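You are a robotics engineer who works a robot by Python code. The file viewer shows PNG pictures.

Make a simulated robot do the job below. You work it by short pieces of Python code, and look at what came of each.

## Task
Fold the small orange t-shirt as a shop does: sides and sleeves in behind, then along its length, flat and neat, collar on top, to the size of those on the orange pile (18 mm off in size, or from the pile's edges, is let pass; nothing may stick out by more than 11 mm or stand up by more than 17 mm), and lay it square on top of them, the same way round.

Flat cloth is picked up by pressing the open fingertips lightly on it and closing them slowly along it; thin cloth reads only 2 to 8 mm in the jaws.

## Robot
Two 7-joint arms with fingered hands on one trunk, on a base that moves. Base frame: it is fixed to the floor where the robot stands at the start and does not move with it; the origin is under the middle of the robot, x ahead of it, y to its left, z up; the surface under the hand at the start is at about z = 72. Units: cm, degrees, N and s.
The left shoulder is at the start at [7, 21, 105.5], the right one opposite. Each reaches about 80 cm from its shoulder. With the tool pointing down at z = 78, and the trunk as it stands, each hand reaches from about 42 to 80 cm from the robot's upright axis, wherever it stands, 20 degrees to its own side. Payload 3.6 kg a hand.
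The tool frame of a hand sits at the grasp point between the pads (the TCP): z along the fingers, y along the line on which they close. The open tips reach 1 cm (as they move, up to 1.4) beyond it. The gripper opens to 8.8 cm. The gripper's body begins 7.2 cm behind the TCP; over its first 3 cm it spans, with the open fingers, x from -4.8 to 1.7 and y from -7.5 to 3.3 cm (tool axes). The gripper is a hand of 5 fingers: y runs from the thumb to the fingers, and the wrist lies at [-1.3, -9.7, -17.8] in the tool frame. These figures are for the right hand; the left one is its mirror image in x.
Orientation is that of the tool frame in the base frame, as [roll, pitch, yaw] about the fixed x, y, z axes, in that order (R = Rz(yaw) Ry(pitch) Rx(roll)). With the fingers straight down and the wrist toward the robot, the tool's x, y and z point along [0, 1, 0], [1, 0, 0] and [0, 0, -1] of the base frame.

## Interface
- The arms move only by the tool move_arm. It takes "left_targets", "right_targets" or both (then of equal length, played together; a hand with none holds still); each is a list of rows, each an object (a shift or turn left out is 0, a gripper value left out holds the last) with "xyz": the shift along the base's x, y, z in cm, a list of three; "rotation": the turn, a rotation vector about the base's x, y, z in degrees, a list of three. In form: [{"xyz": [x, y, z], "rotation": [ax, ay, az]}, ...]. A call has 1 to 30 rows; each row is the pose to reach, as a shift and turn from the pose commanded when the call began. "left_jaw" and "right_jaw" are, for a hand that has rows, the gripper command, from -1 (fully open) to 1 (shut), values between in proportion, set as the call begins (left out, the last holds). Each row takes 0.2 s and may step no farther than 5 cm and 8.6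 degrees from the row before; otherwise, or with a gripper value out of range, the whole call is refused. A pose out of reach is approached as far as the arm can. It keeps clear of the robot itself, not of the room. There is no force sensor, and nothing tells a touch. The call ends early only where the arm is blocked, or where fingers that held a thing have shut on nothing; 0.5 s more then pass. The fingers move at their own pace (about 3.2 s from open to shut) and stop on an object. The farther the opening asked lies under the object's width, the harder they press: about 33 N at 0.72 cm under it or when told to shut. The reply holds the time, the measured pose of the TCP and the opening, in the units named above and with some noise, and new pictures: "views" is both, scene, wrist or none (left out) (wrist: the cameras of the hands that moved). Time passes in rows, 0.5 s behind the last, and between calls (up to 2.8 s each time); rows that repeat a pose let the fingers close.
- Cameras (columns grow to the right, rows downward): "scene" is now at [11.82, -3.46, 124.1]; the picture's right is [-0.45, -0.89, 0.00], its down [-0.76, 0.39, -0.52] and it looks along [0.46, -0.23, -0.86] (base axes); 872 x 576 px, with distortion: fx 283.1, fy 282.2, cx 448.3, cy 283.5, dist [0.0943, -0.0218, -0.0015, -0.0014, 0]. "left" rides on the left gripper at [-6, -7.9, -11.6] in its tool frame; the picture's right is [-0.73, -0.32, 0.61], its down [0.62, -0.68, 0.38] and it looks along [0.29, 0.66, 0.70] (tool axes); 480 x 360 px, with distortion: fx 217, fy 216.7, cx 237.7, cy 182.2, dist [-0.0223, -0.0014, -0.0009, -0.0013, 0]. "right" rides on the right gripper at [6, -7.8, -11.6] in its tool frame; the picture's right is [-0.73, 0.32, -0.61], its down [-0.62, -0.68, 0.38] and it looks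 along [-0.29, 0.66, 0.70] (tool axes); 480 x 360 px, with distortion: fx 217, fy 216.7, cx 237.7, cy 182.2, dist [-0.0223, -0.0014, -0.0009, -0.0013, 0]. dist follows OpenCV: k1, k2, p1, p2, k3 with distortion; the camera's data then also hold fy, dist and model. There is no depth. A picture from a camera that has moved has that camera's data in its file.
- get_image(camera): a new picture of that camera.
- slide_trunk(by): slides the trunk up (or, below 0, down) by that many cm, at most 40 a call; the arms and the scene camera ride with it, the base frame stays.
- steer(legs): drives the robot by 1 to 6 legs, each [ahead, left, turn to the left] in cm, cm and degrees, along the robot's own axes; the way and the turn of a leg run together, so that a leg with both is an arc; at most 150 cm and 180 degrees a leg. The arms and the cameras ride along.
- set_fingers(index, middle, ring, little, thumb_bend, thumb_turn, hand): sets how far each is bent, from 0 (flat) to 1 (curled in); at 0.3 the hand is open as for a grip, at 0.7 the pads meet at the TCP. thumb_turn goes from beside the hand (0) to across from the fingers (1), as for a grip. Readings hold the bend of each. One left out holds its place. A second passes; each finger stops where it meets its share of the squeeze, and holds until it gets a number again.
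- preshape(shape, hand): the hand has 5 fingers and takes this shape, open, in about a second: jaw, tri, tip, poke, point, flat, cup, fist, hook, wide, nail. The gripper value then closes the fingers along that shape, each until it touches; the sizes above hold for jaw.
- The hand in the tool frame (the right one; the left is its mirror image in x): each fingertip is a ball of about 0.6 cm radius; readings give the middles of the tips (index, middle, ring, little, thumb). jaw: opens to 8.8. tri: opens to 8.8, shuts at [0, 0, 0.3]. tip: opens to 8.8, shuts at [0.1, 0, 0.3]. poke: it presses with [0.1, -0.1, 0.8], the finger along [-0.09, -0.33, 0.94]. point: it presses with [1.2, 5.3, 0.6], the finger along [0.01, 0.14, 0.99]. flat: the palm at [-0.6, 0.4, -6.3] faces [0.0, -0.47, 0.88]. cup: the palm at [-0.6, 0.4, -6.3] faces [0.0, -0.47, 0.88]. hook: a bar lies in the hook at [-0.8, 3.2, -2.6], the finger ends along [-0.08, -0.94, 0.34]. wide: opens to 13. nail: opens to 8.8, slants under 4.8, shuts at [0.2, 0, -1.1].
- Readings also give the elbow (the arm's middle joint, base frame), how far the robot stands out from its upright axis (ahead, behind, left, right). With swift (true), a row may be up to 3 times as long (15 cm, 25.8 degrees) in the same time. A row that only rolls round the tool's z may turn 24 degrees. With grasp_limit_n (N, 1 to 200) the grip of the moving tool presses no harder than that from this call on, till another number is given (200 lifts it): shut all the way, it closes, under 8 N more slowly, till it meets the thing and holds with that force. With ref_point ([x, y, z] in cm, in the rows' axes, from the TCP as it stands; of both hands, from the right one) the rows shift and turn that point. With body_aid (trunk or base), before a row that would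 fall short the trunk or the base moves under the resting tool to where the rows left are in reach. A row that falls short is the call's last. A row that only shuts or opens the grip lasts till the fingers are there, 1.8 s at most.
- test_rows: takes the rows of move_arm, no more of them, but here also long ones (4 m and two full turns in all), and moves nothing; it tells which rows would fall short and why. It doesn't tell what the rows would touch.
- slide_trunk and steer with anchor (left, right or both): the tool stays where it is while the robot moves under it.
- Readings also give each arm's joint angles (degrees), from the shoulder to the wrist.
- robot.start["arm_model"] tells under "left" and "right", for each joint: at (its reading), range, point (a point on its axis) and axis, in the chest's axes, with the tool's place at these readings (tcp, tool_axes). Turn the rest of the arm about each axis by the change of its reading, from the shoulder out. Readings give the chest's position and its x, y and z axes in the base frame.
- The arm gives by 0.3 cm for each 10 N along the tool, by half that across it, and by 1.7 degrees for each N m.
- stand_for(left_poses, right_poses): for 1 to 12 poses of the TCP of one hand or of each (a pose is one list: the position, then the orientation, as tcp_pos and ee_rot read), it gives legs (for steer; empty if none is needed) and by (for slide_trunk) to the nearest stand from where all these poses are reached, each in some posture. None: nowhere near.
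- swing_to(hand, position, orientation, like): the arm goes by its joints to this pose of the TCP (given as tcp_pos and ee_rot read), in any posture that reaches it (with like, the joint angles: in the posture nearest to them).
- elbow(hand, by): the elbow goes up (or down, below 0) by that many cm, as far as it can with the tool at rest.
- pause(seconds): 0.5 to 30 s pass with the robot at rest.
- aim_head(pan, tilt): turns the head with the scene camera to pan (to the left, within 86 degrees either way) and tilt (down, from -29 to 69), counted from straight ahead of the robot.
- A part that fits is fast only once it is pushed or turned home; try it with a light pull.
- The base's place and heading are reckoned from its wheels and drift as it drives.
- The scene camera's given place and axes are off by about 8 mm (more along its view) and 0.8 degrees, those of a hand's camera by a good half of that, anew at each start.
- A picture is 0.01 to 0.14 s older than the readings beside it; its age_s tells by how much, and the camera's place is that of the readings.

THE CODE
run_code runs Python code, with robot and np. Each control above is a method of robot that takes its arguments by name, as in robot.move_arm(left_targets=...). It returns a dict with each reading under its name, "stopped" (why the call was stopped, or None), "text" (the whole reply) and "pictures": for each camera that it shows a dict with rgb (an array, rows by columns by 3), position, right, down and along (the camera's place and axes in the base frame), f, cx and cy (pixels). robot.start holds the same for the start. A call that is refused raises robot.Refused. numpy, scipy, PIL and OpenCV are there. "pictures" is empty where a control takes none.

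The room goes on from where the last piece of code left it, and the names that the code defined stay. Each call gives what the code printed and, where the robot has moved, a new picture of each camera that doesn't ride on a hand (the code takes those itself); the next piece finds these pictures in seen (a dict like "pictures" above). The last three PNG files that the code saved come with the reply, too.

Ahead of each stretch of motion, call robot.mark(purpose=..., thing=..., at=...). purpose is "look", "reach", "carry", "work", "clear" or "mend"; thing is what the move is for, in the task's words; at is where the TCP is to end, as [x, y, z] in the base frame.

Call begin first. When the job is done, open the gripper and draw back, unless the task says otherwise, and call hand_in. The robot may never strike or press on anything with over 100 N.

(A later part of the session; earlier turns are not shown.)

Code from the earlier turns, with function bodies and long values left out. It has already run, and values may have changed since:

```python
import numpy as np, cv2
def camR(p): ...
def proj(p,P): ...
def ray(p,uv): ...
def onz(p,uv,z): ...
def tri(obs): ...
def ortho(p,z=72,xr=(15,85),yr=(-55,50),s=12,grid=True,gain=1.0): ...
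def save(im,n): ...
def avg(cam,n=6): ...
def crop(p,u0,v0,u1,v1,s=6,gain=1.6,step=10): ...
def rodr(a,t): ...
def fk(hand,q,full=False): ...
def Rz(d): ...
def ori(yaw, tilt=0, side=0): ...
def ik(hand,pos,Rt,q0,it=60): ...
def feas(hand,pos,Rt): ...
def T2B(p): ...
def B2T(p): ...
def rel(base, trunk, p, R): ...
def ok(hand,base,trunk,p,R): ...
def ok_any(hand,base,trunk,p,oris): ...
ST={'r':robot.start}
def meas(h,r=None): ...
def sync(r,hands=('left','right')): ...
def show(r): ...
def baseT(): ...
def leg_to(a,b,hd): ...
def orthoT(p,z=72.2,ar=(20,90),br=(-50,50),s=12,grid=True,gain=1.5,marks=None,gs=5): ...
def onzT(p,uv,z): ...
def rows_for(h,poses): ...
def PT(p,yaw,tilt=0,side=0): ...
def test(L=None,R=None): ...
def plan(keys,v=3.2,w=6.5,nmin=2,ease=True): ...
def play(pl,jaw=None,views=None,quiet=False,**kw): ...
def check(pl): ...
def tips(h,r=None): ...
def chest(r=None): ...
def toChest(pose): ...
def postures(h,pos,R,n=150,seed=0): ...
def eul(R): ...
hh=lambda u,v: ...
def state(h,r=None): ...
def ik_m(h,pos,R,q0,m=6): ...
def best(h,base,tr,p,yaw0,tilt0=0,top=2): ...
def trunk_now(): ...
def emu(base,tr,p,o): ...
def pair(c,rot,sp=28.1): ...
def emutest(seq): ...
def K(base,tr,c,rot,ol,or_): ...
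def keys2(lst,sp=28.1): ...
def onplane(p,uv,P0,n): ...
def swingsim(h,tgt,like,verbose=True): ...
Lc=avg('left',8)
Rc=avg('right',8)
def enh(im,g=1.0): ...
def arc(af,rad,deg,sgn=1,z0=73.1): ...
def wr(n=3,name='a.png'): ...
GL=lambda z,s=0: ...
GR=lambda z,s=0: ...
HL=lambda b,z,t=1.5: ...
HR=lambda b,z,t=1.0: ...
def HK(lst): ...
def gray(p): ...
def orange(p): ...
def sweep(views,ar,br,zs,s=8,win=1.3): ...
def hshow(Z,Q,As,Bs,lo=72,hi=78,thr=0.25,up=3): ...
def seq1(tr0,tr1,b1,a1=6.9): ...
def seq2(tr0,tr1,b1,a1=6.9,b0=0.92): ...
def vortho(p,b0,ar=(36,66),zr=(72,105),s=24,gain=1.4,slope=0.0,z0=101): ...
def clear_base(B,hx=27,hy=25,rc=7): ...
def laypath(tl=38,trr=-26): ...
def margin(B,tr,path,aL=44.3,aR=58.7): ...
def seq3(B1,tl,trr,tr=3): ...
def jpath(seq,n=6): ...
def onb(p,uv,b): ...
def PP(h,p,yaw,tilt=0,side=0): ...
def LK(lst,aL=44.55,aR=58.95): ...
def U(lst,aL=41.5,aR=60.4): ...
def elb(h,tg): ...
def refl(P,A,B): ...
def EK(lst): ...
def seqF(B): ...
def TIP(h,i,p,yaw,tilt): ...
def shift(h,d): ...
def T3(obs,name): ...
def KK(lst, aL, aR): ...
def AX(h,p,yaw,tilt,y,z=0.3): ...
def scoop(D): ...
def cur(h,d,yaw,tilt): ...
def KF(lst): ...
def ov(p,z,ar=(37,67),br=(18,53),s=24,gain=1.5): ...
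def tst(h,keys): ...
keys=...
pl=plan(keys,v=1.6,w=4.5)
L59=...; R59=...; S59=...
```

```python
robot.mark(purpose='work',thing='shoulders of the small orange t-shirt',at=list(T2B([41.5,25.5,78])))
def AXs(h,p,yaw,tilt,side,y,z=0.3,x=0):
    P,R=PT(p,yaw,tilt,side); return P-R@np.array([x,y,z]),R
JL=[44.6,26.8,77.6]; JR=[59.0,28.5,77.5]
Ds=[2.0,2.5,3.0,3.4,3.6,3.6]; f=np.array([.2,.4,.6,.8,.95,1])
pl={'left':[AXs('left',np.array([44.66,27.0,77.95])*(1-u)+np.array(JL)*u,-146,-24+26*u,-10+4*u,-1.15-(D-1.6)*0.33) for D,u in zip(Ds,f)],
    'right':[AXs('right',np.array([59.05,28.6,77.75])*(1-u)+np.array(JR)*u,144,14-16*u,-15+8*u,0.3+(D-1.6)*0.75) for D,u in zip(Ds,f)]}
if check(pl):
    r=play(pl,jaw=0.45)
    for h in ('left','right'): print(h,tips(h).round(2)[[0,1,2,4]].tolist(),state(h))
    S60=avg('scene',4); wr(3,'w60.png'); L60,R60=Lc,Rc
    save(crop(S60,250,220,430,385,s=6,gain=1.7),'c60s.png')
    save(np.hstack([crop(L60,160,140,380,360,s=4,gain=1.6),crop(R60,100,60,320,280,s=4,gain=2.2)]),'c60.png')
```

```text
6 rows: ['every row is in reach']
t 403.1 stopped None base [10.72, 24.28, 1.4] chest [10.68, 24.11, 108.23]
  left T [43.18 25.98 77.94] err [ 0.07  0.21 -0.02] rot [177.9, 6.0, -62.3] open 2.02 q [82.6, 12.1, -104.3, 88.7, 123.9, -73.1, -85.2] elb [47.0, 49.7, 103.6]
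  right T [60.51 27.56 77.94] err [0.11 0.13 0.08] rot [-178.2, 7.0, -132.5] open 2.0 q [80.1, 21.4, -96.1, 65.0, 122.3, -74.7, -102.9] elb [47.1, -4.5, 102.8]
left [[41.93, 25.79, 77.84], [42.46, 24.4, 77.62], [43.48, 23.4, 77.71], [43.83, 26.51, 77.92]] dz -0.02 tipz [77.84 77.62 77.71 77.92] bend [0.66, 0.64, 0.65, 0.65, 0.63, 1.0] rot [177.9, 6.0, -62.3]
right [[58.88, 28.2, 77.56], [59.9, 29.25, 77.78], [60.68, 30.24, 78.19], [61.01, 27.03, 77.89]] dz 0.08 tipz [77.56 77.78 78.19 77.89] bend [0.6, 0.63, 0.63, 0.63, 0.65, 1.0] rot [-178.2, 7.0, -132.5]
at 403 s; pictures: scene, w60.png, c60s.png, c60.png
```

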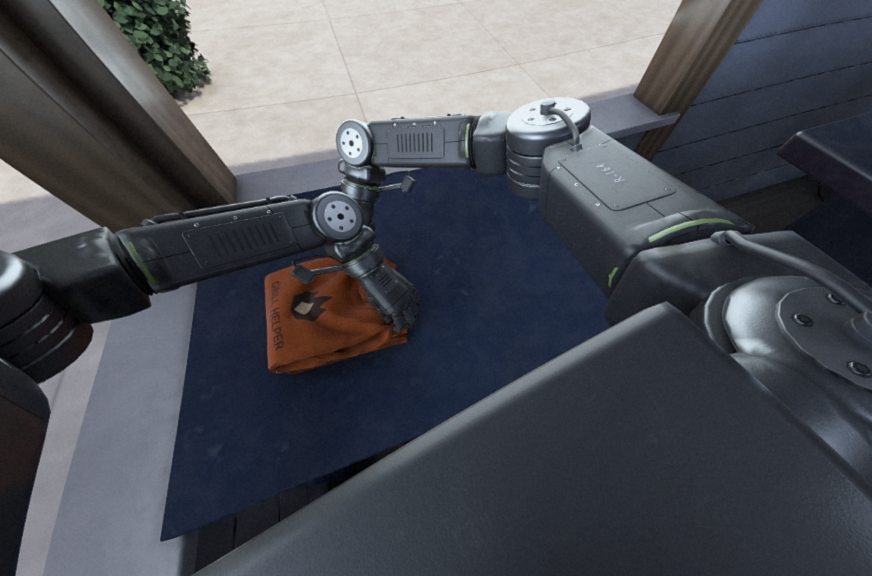

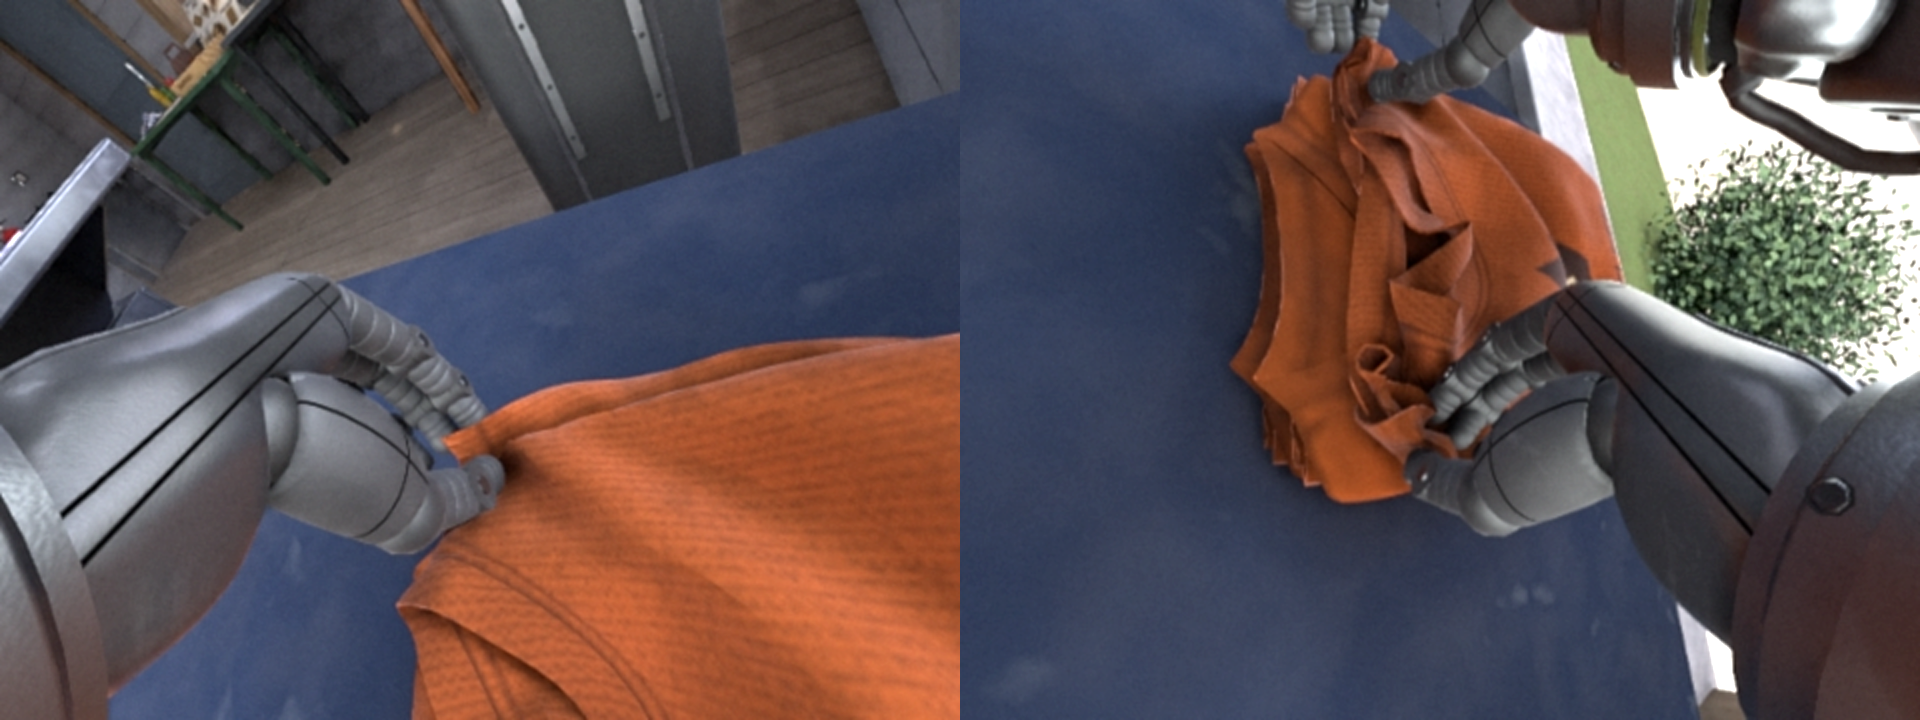

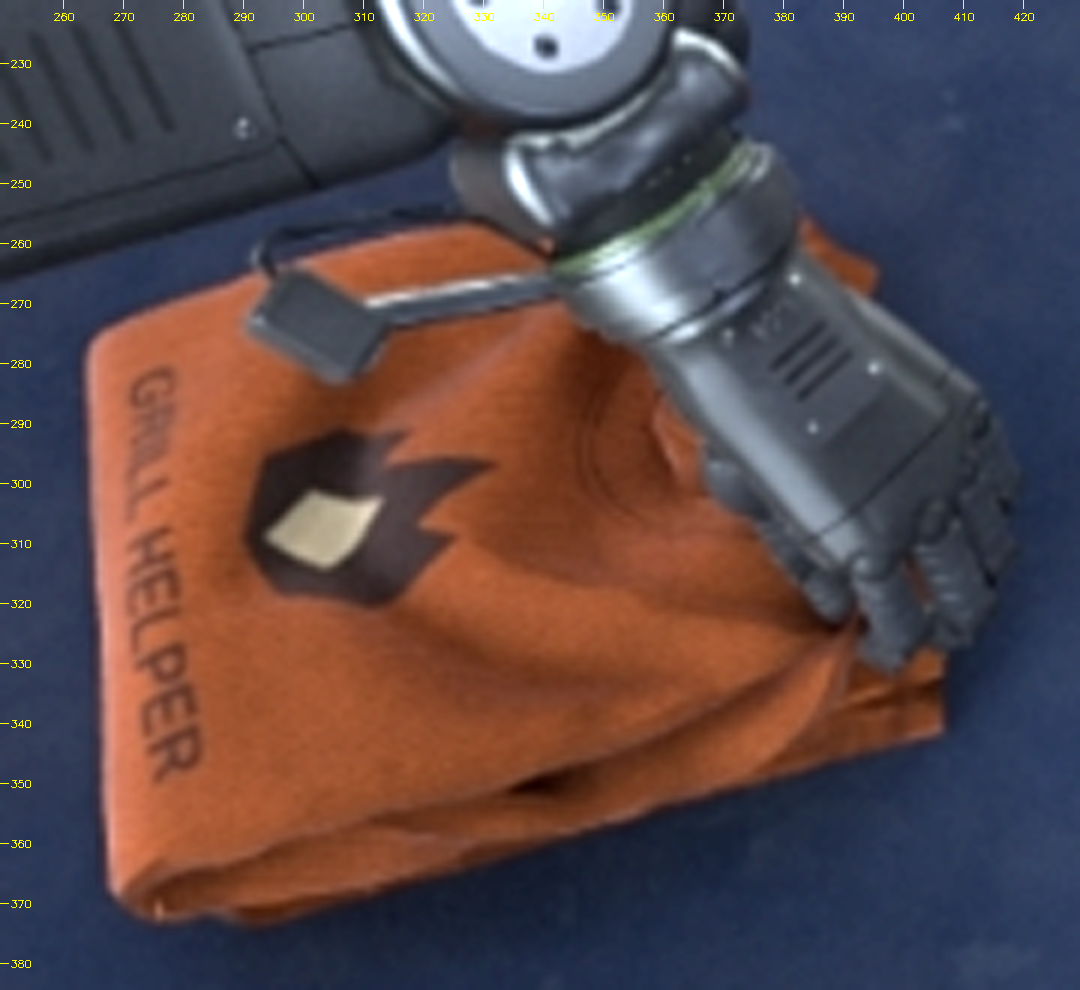

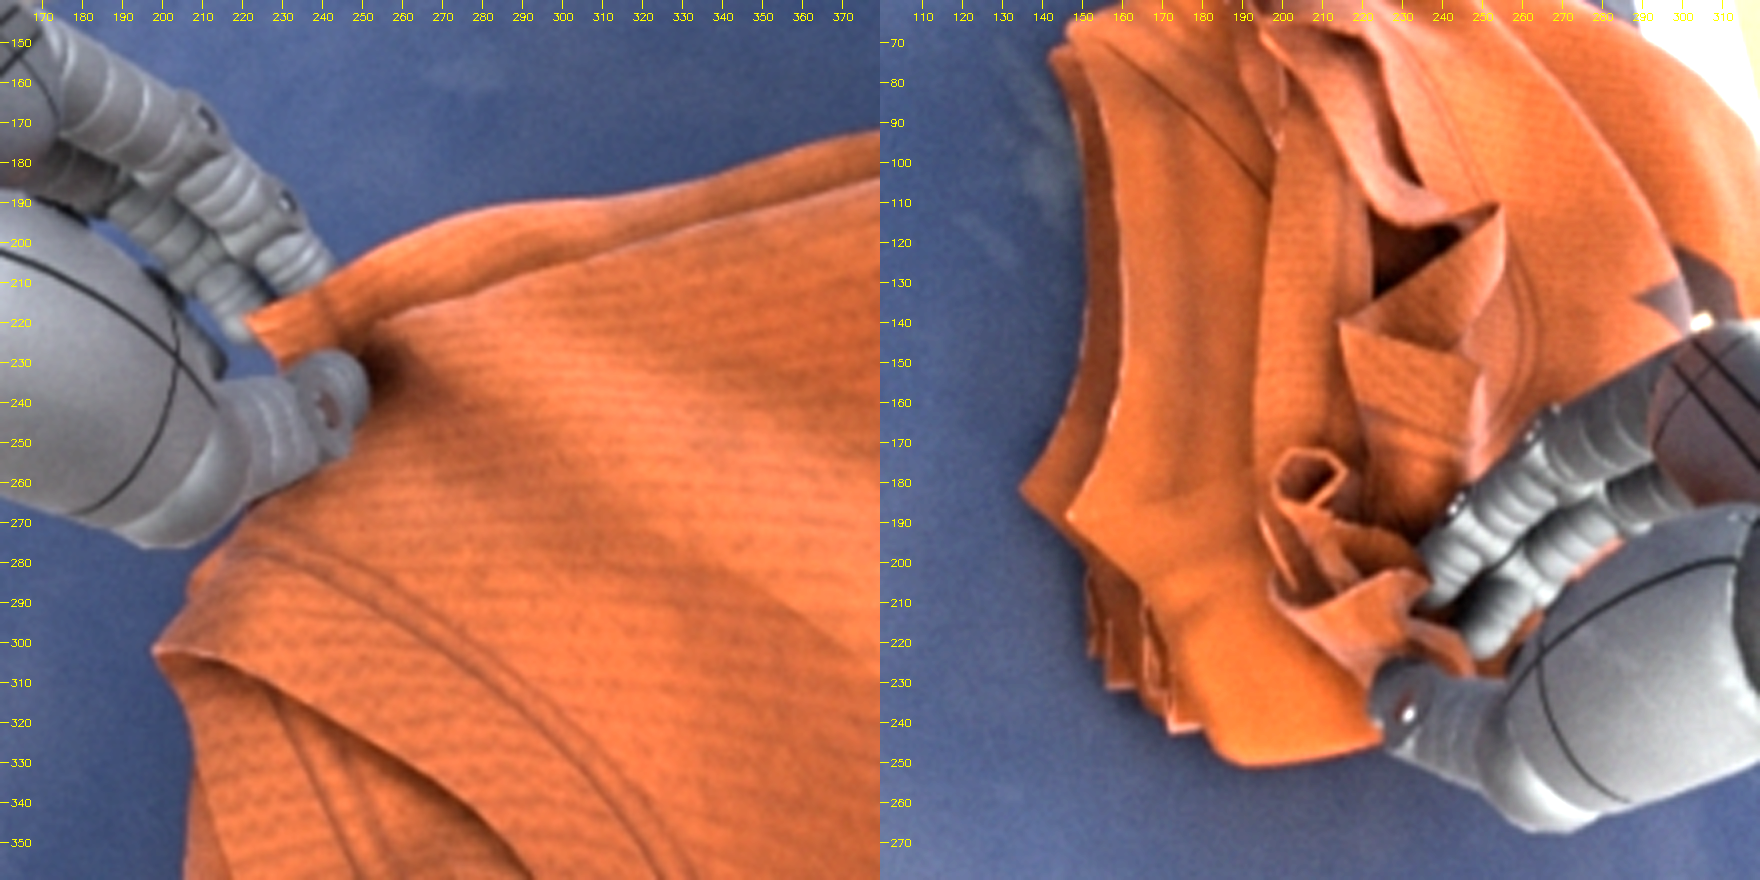

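```python
keys={'left':[AXs('left',[43.6,26.0,77.2],-146,4,-6,-1.8),AXs('left',[42.6,24.7,77.1],-146,4,-6,-1.8),AXs('left',[41.2,23.3,78.0],-140,4,-4,-1.8),AXs('left',[38.5,21.5,82],-120,4,0,-1.8)],
      'right':[AXs('right',[60.0,28.0,77.0],144,-4,-7,1.8),AXs('right',[61.9,26.6,76.9],142,-4,-7,1.8),AXs('right',[63.3,25.2,77.8],136,-4,-5,1.8),AXs('right',[64.0,22.5,83],112,-2,0,1.8)]}
pl=plan(keys,v=0.9,w=5)
if check(pl):
    r=play(pl)
    S61=avg('scene',4); wr(3,'w61.png'); L61,R61=Lc,Rc
    save(crop(S61,250,220,430,385,s=6,gain=1.7),'c61s.png')
    save(np.hstack([ov(S61,77.0,s=20),ov(L61,76.5,s=20),ov(R61,76.5,s=20,gain=2)]),'o61.png')
```

```text
16 rows: ['every row is in reach']
t 408.8 stopped None base [10.72, 24.28, 1.4] chest [10.69, 24.06, 108.26]
  left T [37.67 20.13 82.4 ] err [ 0.07  0.15 -0.02] rot [176.1, -0.1, -36.3] open 2.43 q [89.9, 16.7, -106.2, 113.3, 112.5, -42.1, -46.3] elb [46.9, 52.2, 107.4]
  right T [64.74 21.09 83.29] err [ 0.09  0.24 -0.07] rot [-177.9, -0.2, -164.4] open 2.52 q [89.7, 31.6, -102.6, 68.7, 129.3, -67.4, -78.3] elb [45.8, -9.7, 107.5]
at 409 s; pictures: scene, w61.png, c61s.png
```

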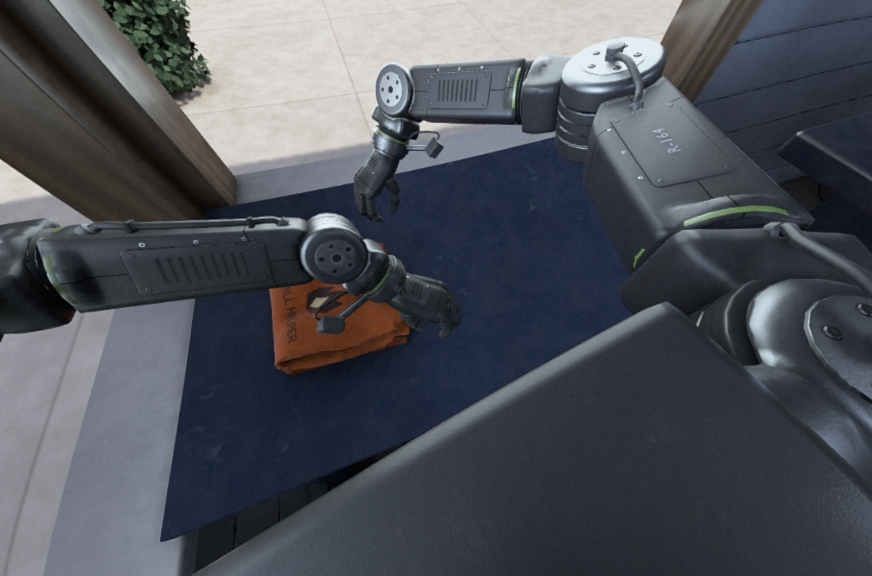

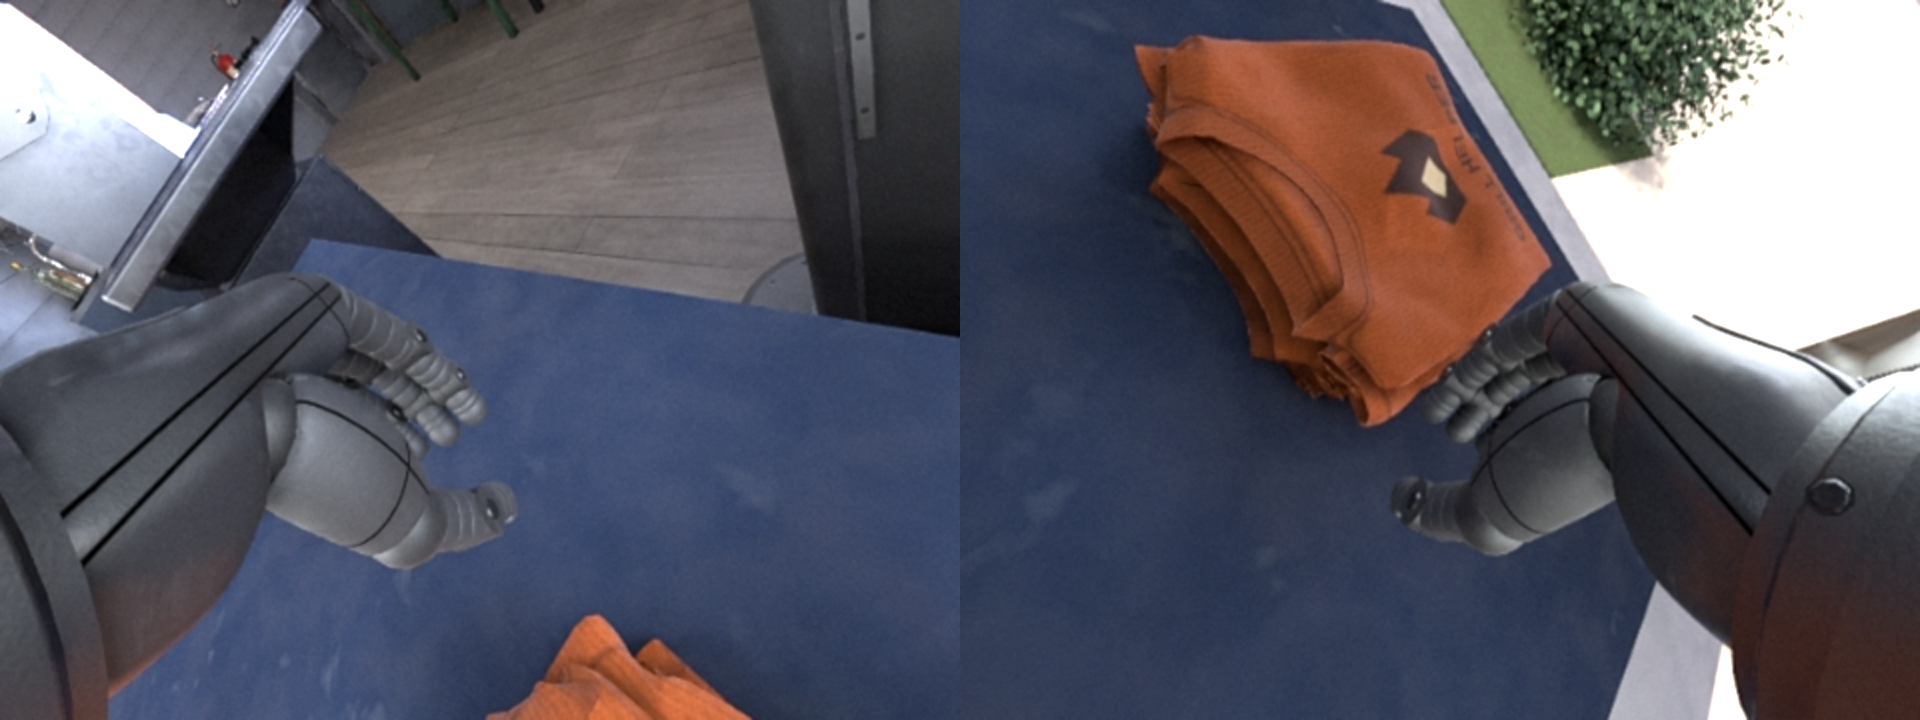

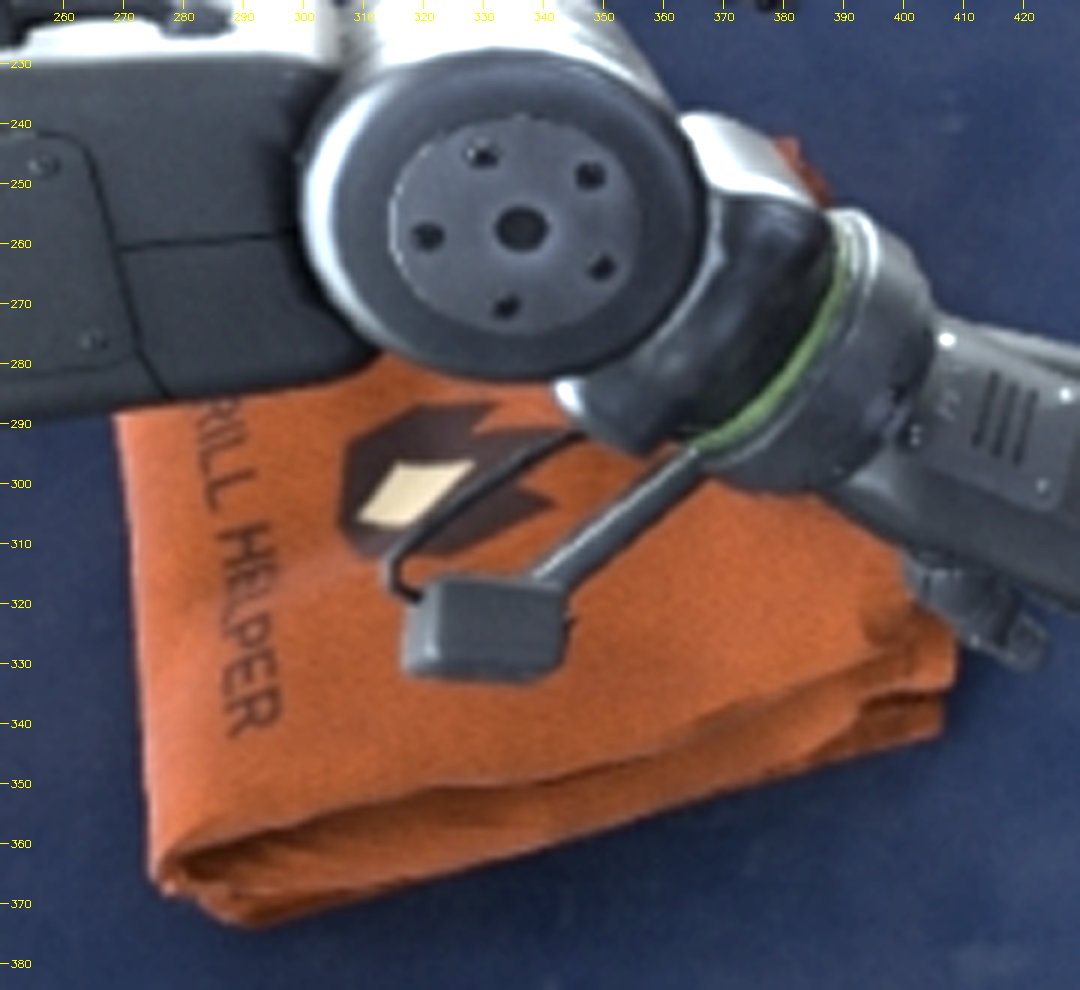

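```python
im=np.hstack([ov(S61,77.0,s=20),ov(L61,76.3,s=20),ov(R61,77.0,s=20,gain=2)])
im[0,0]=0
save(im,'o61c.png')
save(crop(R61,70,5,310,230,s=5,gain=2.0),'c61r.png')
save(crop(L61,230,295,390,360,s=7,gain=1.7),'c61l.png')
print(B2T(L61['position']),B2T(R61['position']))
```

```text
[36.82 30.61 93.5 ] [62.06 11.95 95.26]
at 409 s; pictures: c61r.png, c61l.png
```

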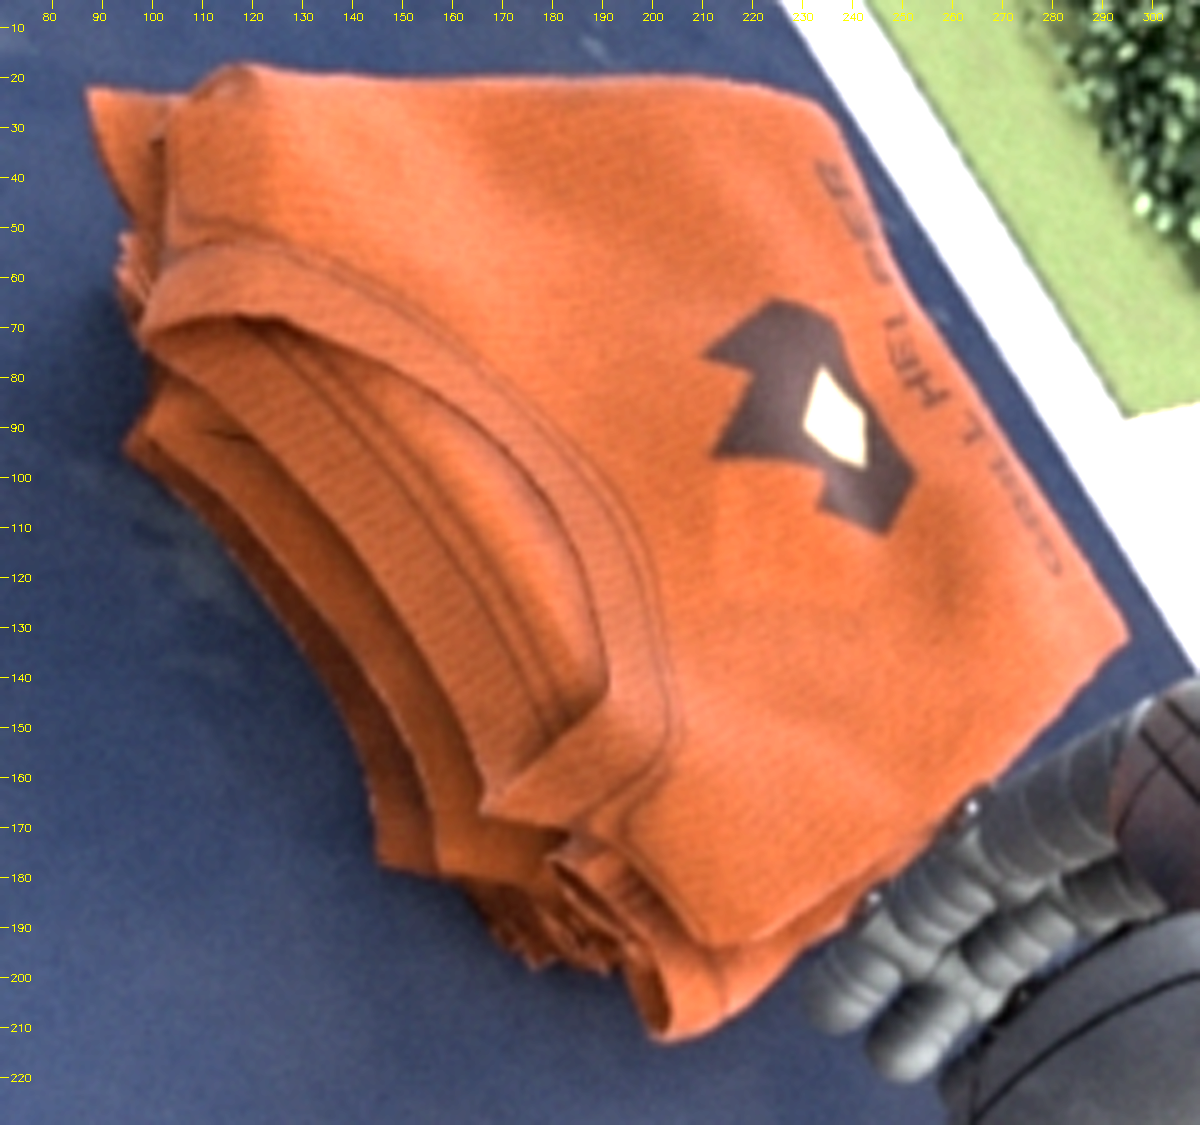

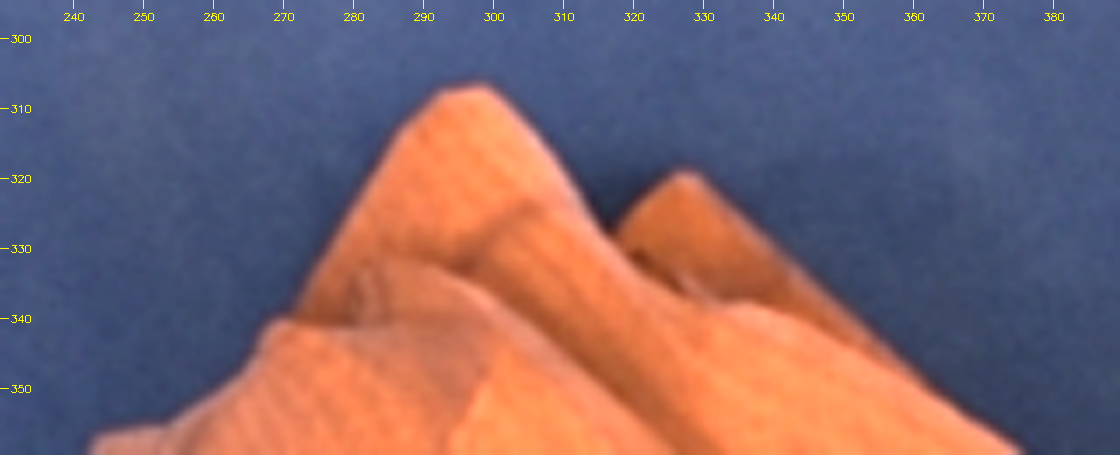

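View /workdir/runs/start0/o61.png

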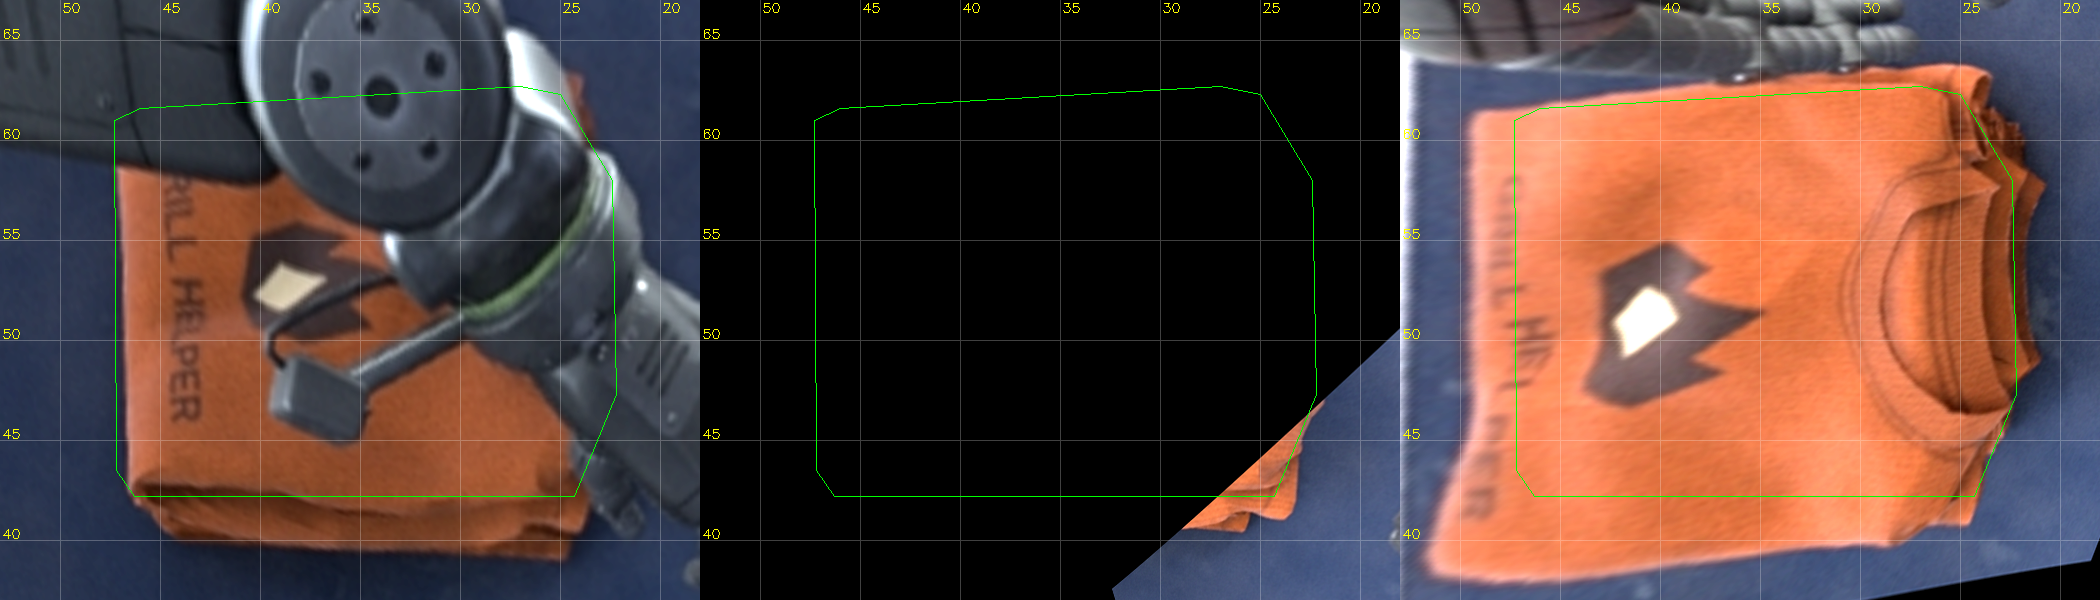

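```python
def tst(h,keys,v=2.5,w=6.5):
    pl=plan({h:keys},v=v,w=w); n=len(pl[h]); idx=sorted(set(np.linspace(0,n-1,min(n,30)).round().astype(int)))
    r=robot.test_rows(**{h+'_targets':rows_for(h,[pl[h][i] for i in idx])}); return (n,r['text'].split('\n')[0][:170] if 'every row' not in r['text'] else 'ok')
for y,t,s in [(0,30,0),(-15,30,0),(-30,30,0),(-30,40,10),(-45,30,20),(-15,45,0),(-60,20,35),(-90,15,45)]:
    print(y,t,s,tst('left',[AXs('left',[36.5,27,82],(-120+y)/2,t/2,s/2,-3.5),AXs('left',[37.5,33,78],y,t,s,-3.5),AXs('left',[40,33,76.3],y,t,s,-3.5),AXs('left',[44.5,33,76.1],y,t,s,-3.5)]))
```

```text
0 30 0 (24, 'left hand would fall short: row 12, 13, 14, 15, 16, 17, 18, 19, 20, 21, 22 (row 12: joint 4 at its end (1 is at the shoulder); short by 0.8 cm and 5.0 degrees; another po')
-15 30 0 (22, 'left hand would fall short: row 11, 12, 13, 14, 15, 16, 17, 18, 19 (row 11: joint 4 at its end (1 is at the shoulder); short by 0.3 cm and 2.0 degrees; another posture of')
-30 30 0 (20, 'left hand would fall short: row 11, 12, 13, 14, 15, 16 (row 11: joint 4 at its end (1 is at the shoulder); short by 0.9 cm and 4.0 degrees; another posture of the arm rea')
-30 40 10 (20, 'left hand would fall short: row 10, 11, 12, 13, 14, 15, 16, 17 (row 10: joint 4 at its end (1 is at the shoulder); short by 0.5 cm and 3.0 degrees; another posture of the')
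-45 30 20 (17, 'left hand would fall short: row 9, 10, 11, 12, 13 (row 9: joint 4 at its end (1 is at the shoulder); short by 1.2 cm and 5.0 degrees; another posture of the arm reaches t')
-15 45 0 (23, 'left hand would fall short: row 12, 13, 14, 15, 16, 17, 18, 19, 20 (row 12: joint 4 at its end (1 is at the shoulder); short by 1.2 cm and 7.0 degrees; another posture of')
-60 20 35 (16, 'left hand would fall short: row 8, 9, 10, 11, 12, 13 (row 8: joint 4 at its end (1 is at the shoulder); short by 1.0 cm and 4.0 degrees; another posture of the arm reache')
-90 15 45 (14, 'left hand would fall short: row 7, 8, 9, 10 (row 7: joint 4 at its end (1 is at the shoulder); short by 0.9 cm and 3.0 degrees; another posture of the arm reaches the las')
at 409 s; pictures: scene
```

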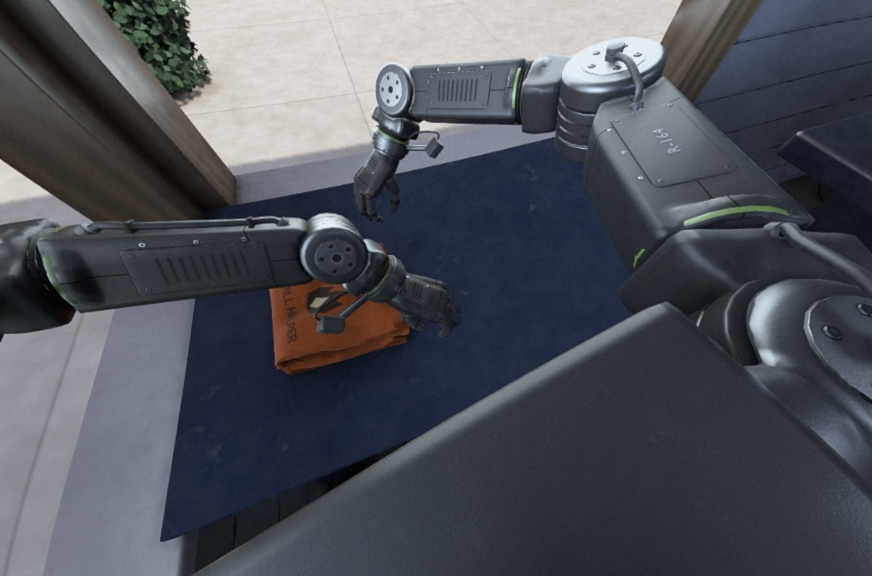

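```python
def HK(h,p,yaw,tilt=0,side=0,off=(0,1.2,-0.9)):
    P,R=PT(p,yaw,tilt,side); return P-R@np.array(off),R
for y,t in [(-180,0),(-180,-10),(-170,-5),(-165,-15)]:
    print('L',y,t,tst('left',[HK('left',[37.5,27,82],(-120+y)/2,t/2),HK('left',[37.5,33,78],y,t),HK('left',[40,33,76.3],y,t),HK('left',[45,33,76.1],y,t)]))
for y,t in [(0,0),(0,-10),(15,-5),(25,-5)]:
    print('R',y,t,tst('right',[HK('right',[66,23,83],(112+y)/2,t/2),HK('right',[66.5,28,78],y,t),HK('right',[64.5,28,76.3],y,t),HK('right',[60,28,76.1],y,t)]))
```

```text
L -180 0 (15, 'ok')
L -180 -10 (15, 'ok')
L -170 -5 (14, 'ok')
L -165 -15 (13, 'ok')
R 0 0 (23, 'right hand would fall short: row 23 (row 23: the arm would meet the other arm; short by 0.4 cm and 0.0 degrees; the last pose is in reach with the trunk moved by 5.0 cm; ')
R 0 -10 (23, 'ok')
R 15 -5 (20, 'ok')
R 25 -5 (19, 'ok')
at 409 s; pictures: scene
```

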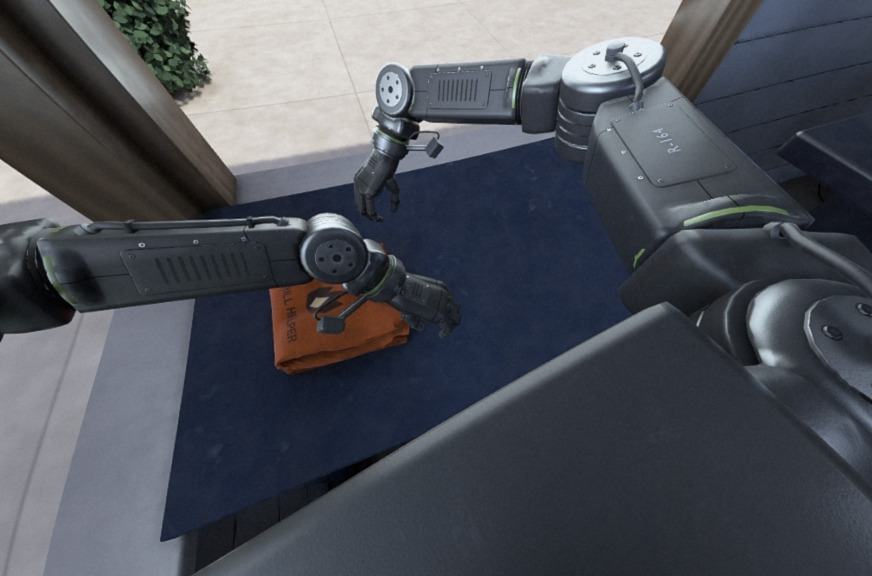

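```python
robot.mark(purpose='reach',thing='near side fold of the small orange t-shirt',at=list(T2B([40.5,34,77.2])))
r=robot.preshape(shape='hook',hand='left'); ST['r']=r
print(r['left_fingertips'],r['left_bend'])
t=np.array(r['left_fingertips']); HO={'left':t[:3].mean(0)}; print(HO)
```

```text
[[-0.69, 2.97, -1.22], [0.82, 3.13, -0.81], [2.44, 2.85, -1.17], [4.01, 2.24, -2.38], [-4.07, 4.19, -3.52]] [0.56, 0.51, 0.55, 0.61, 0.35, 0.13]
{'left': array([ 0.86,  2.98, -1.07])}
at 410 s; pictures: scene
```

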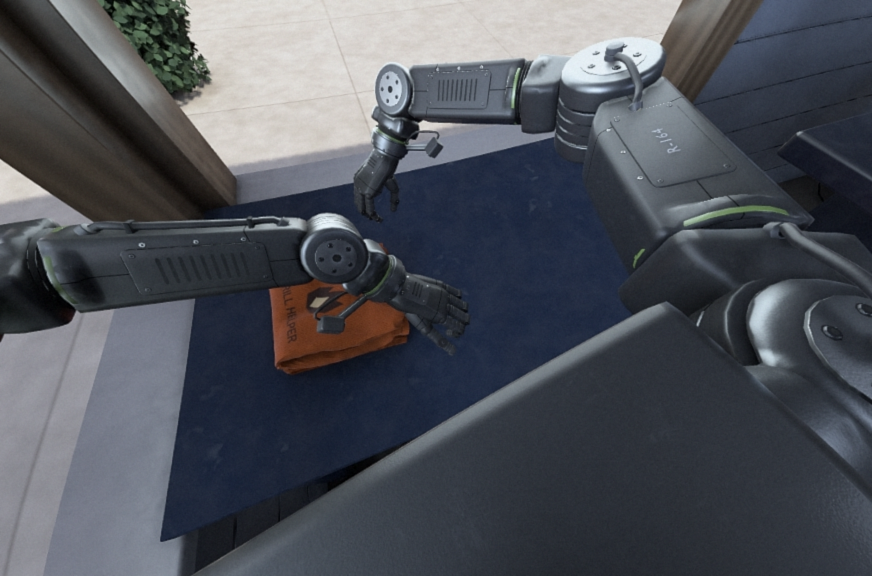

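```python
oL=np.array(ST['r']['left_fingertips'][1])
keys={'left':[HK('left',[36.0,25.5,82],-150,2,0,oL),HK('left',[37.8,32.5,77.6],-180,3,0,oL)]}
pl=plan(keys,v=2.2,w=7)
if check(pl):
    r=play(pl)
    print(tips('left').round(2).tolist(),r['left_bend'])
    S62=avg('scene',4); wr(3,'w62.png'); L62,R62=Lc,Rc
    save(crop(S62,250,230,430,400,s=6,gain=1.7),'c62s.png')
    print(B2T(L62['position']))
```

```text
11 rows: ['every row is in reach']
t 413.2 stopped None base [10.72, 24.28, 1.4] chest [10.71, 24.08, 108.38]
  left T [40.91 33.48 76.57] err [ 0.05  0.16 -0.06] rot [176.8, -0.1, -96.4] open 4.0 q [93.0, 13.5, -120.5, 95.5, 129.4, -77.0, -121.6] elb [47.2, 50.7, 108.5]
  right T [64.75 21.11 83.29] err [ 0.11  0.26 -0.07] rot [-177.9, -0.2, -164.4] open 2.52 q [89.5, 31.6, -102.6, 68.6, 129.3, -67.3, -78.4] elb [45.8, -9.7, 107.5]
[[38.17, 34.19, 78.12], [37.9, 32.63, 77.61], [38.37, 31.1, 78.05], [39.32, 29.57, 79.18], [36.99, 37.6, 80.29]] [0.6, 0.52, 0.58, 0.67, 0.76, 0.13]
[49.44 39.45 87.77]
at 413 s; pictures: scene, w62.png, c62s.png
```

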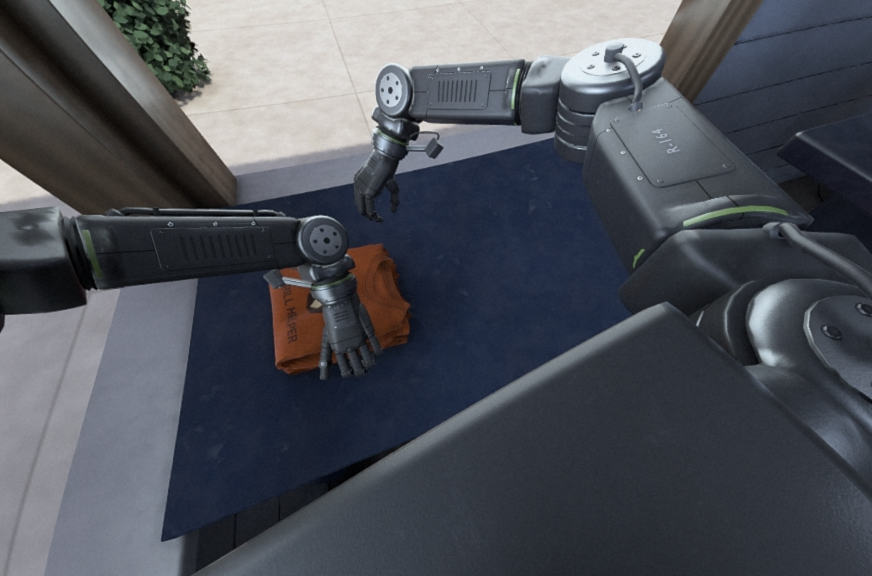

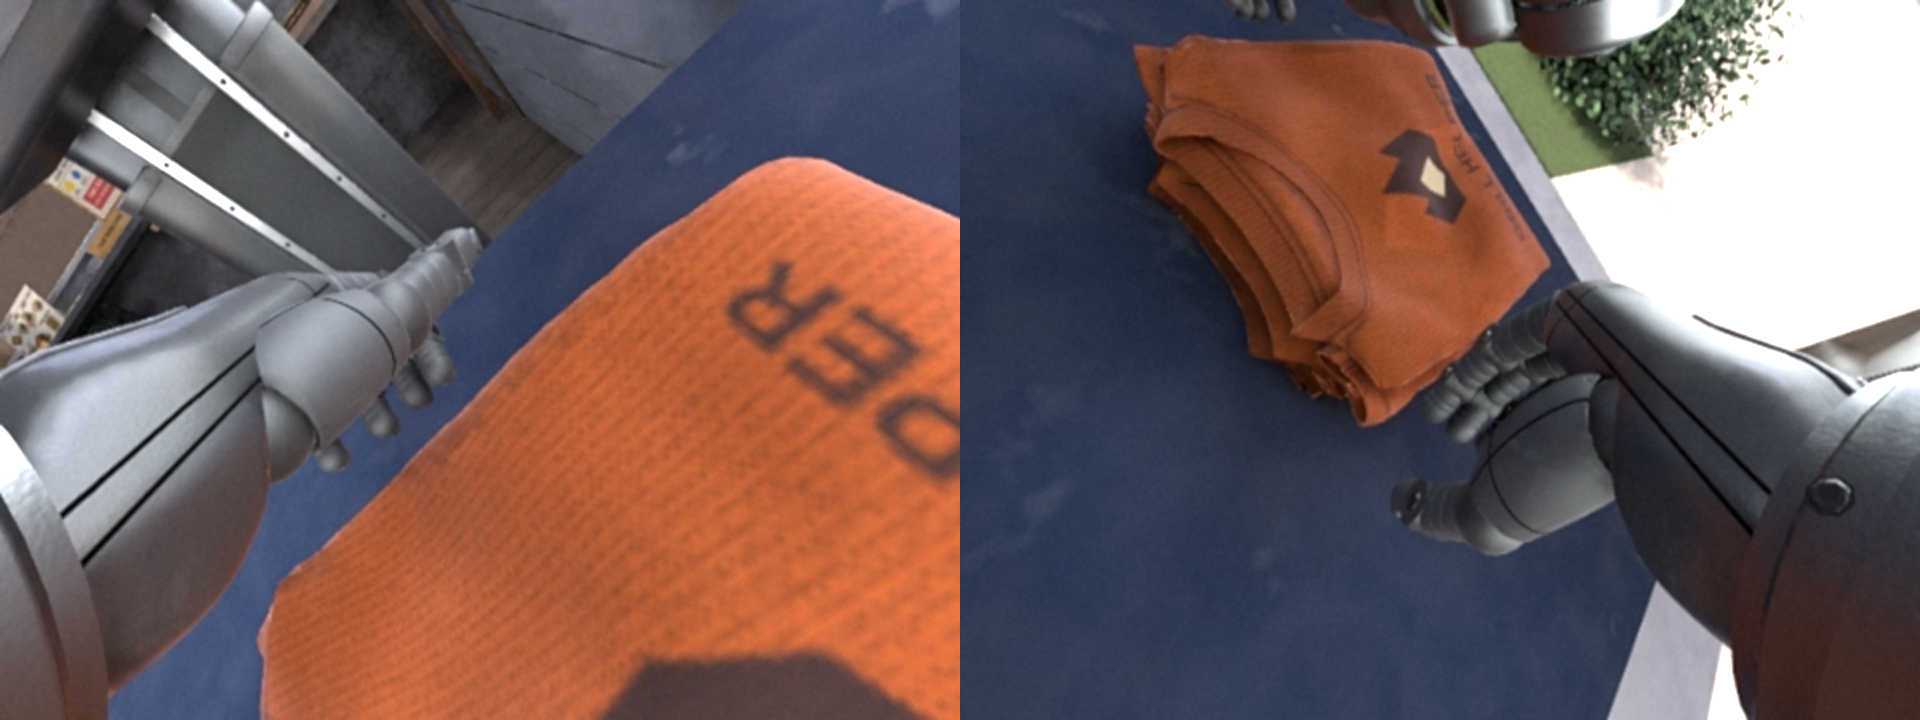

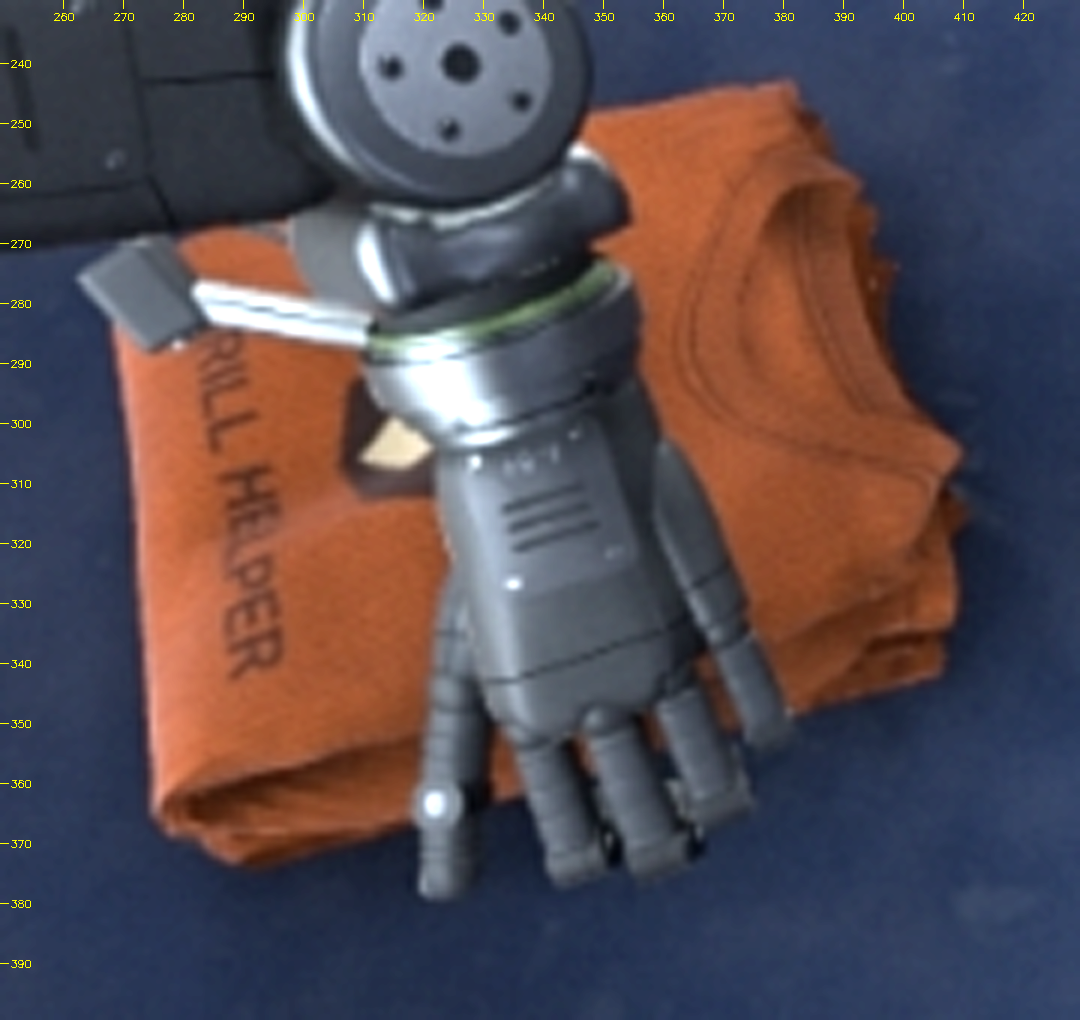

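```python
def line(p,uv,zs=(75,76,77,78,79)): return [onzT(p,uv,z)[0][:2].round(1).tolist() for z in zs]
for uv in [(135,298),(160,274),(200,240),(240,198),(280,158),(320,122),(370,88),(400,79)]: print('L62',uv,line(L62,uv))
for uv in [(300,354),(320,351),(340,348),(355,345),(375,339)]: print('S top edge',uv,line(S61,uv))
for uv in [(300,366),(320,362),(340,358),(355,354),(375,348),(390,341)]: print('S hem',uv,line(S61,uv))
save(crop(S61,265,315,420,385,s=10,gain=2.2),'c61n.png')
```

```text
L62 (135, 298) [[39.1, 18.3], [39.9, 19.9], [40.7, 21.6], [41.5, 23.2], [42.3, 24.9]]
L62 (160, 274) [[38.7, 22.4], [39.5, 23.8], [40.4, 25.1], [41.2, 26.4], [42.0, 27.8]]
L62 (200, 240) [[38.5, 28.2], [39.4, 29.1], [40.2, 30.0], [41.1, 30.9], [41.9, 31.7]]
L62 (240, 198) [[37.7, 33.4], [38.6, 33.9], [39.5, 34.4], [40.4, 34.9], [41.3, 35.3]]
L62 (280, 158) [[37.1, 38.1], [38.0, 38.2], [39.0, 38.3], [40.0, 38.4], [40.9, 38.5]]
L62 (320, 122) [[36.9, 42.1], [37.9, 41.9], [38.9, 41.7], [39.8, 41.5], [40.8, 41.3]]
L62 (370, 88) [[37.5, 45.9], [38.4, 45.4], [39.4, 44.9], [40.3, 44.4], [41.2, 43.9]]
L62 (400, 79) [[38.6, 47.2], [39.4, 46.6], [40.3, 46.0], [41.1, 45.4], [42.0, 44.8]]
S top edge (300, 354) [[44.0, 43.4], [43.6, 43.0], [43.1, 42.6], [42.6, 42.2], [42.2, 41.8]]
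S top edge (320, 351) [[43.4, 40.0], [42.9, 39.7], [42.5, 39.4], [42.0, 39.0], [41.6, 38.7]]
S top edge (340, 348) [[42.7, 36.6], [42.3, 36.3], [41.9, 36.1], [41.4, 35.8], [41.0, 35.6]]
S top edge (355, 345) [[42.4, 33.9], [41.9, 33.7], [41.5, 33.5], [41.1, 33.3], [40.6, 33.1]]
S top edge (375, 339) [[42.3, 30.2], [41.9, 30.1], [41.4, 30.0], [41.0, 29.8], [40.6, 29.7]]
S hem (300, 366) [[41.8, 43.5], [41.4, 43.1], [40.9, 42.7], [40.5, 42.3], [40.1, 41.9]]
S hem (320, 362) [[41.3, 40.2], [40.9, 39.9], [40.5, 39.6], [40.1, 39.2], [39.7, 38.9]]
S hem (340, 358) [[40.8, 36.8], [40.4, 36.6], [40.0, 36.3], [39.6, 36.0], [39.2, 35.8]]
S hem (355, 354) [[40.7, 34.2], [40.3, 34.0], [39.9, 33.8], [39.5, 33.6], [39.1, 33.4]]
S hem (375, 348) [[40.6, 30.6], [40.2, 30.4], [39.8, 30.3], [39.4, 30.1], [39.0, 30.0]]
S hem (390, 341) [[41.0, 27.7], [40.6, 27.6], [40.1, 27.5], [39.7, 27.4], [39.3, 27.3]]
at 413 s; pictures: c61n.png
```

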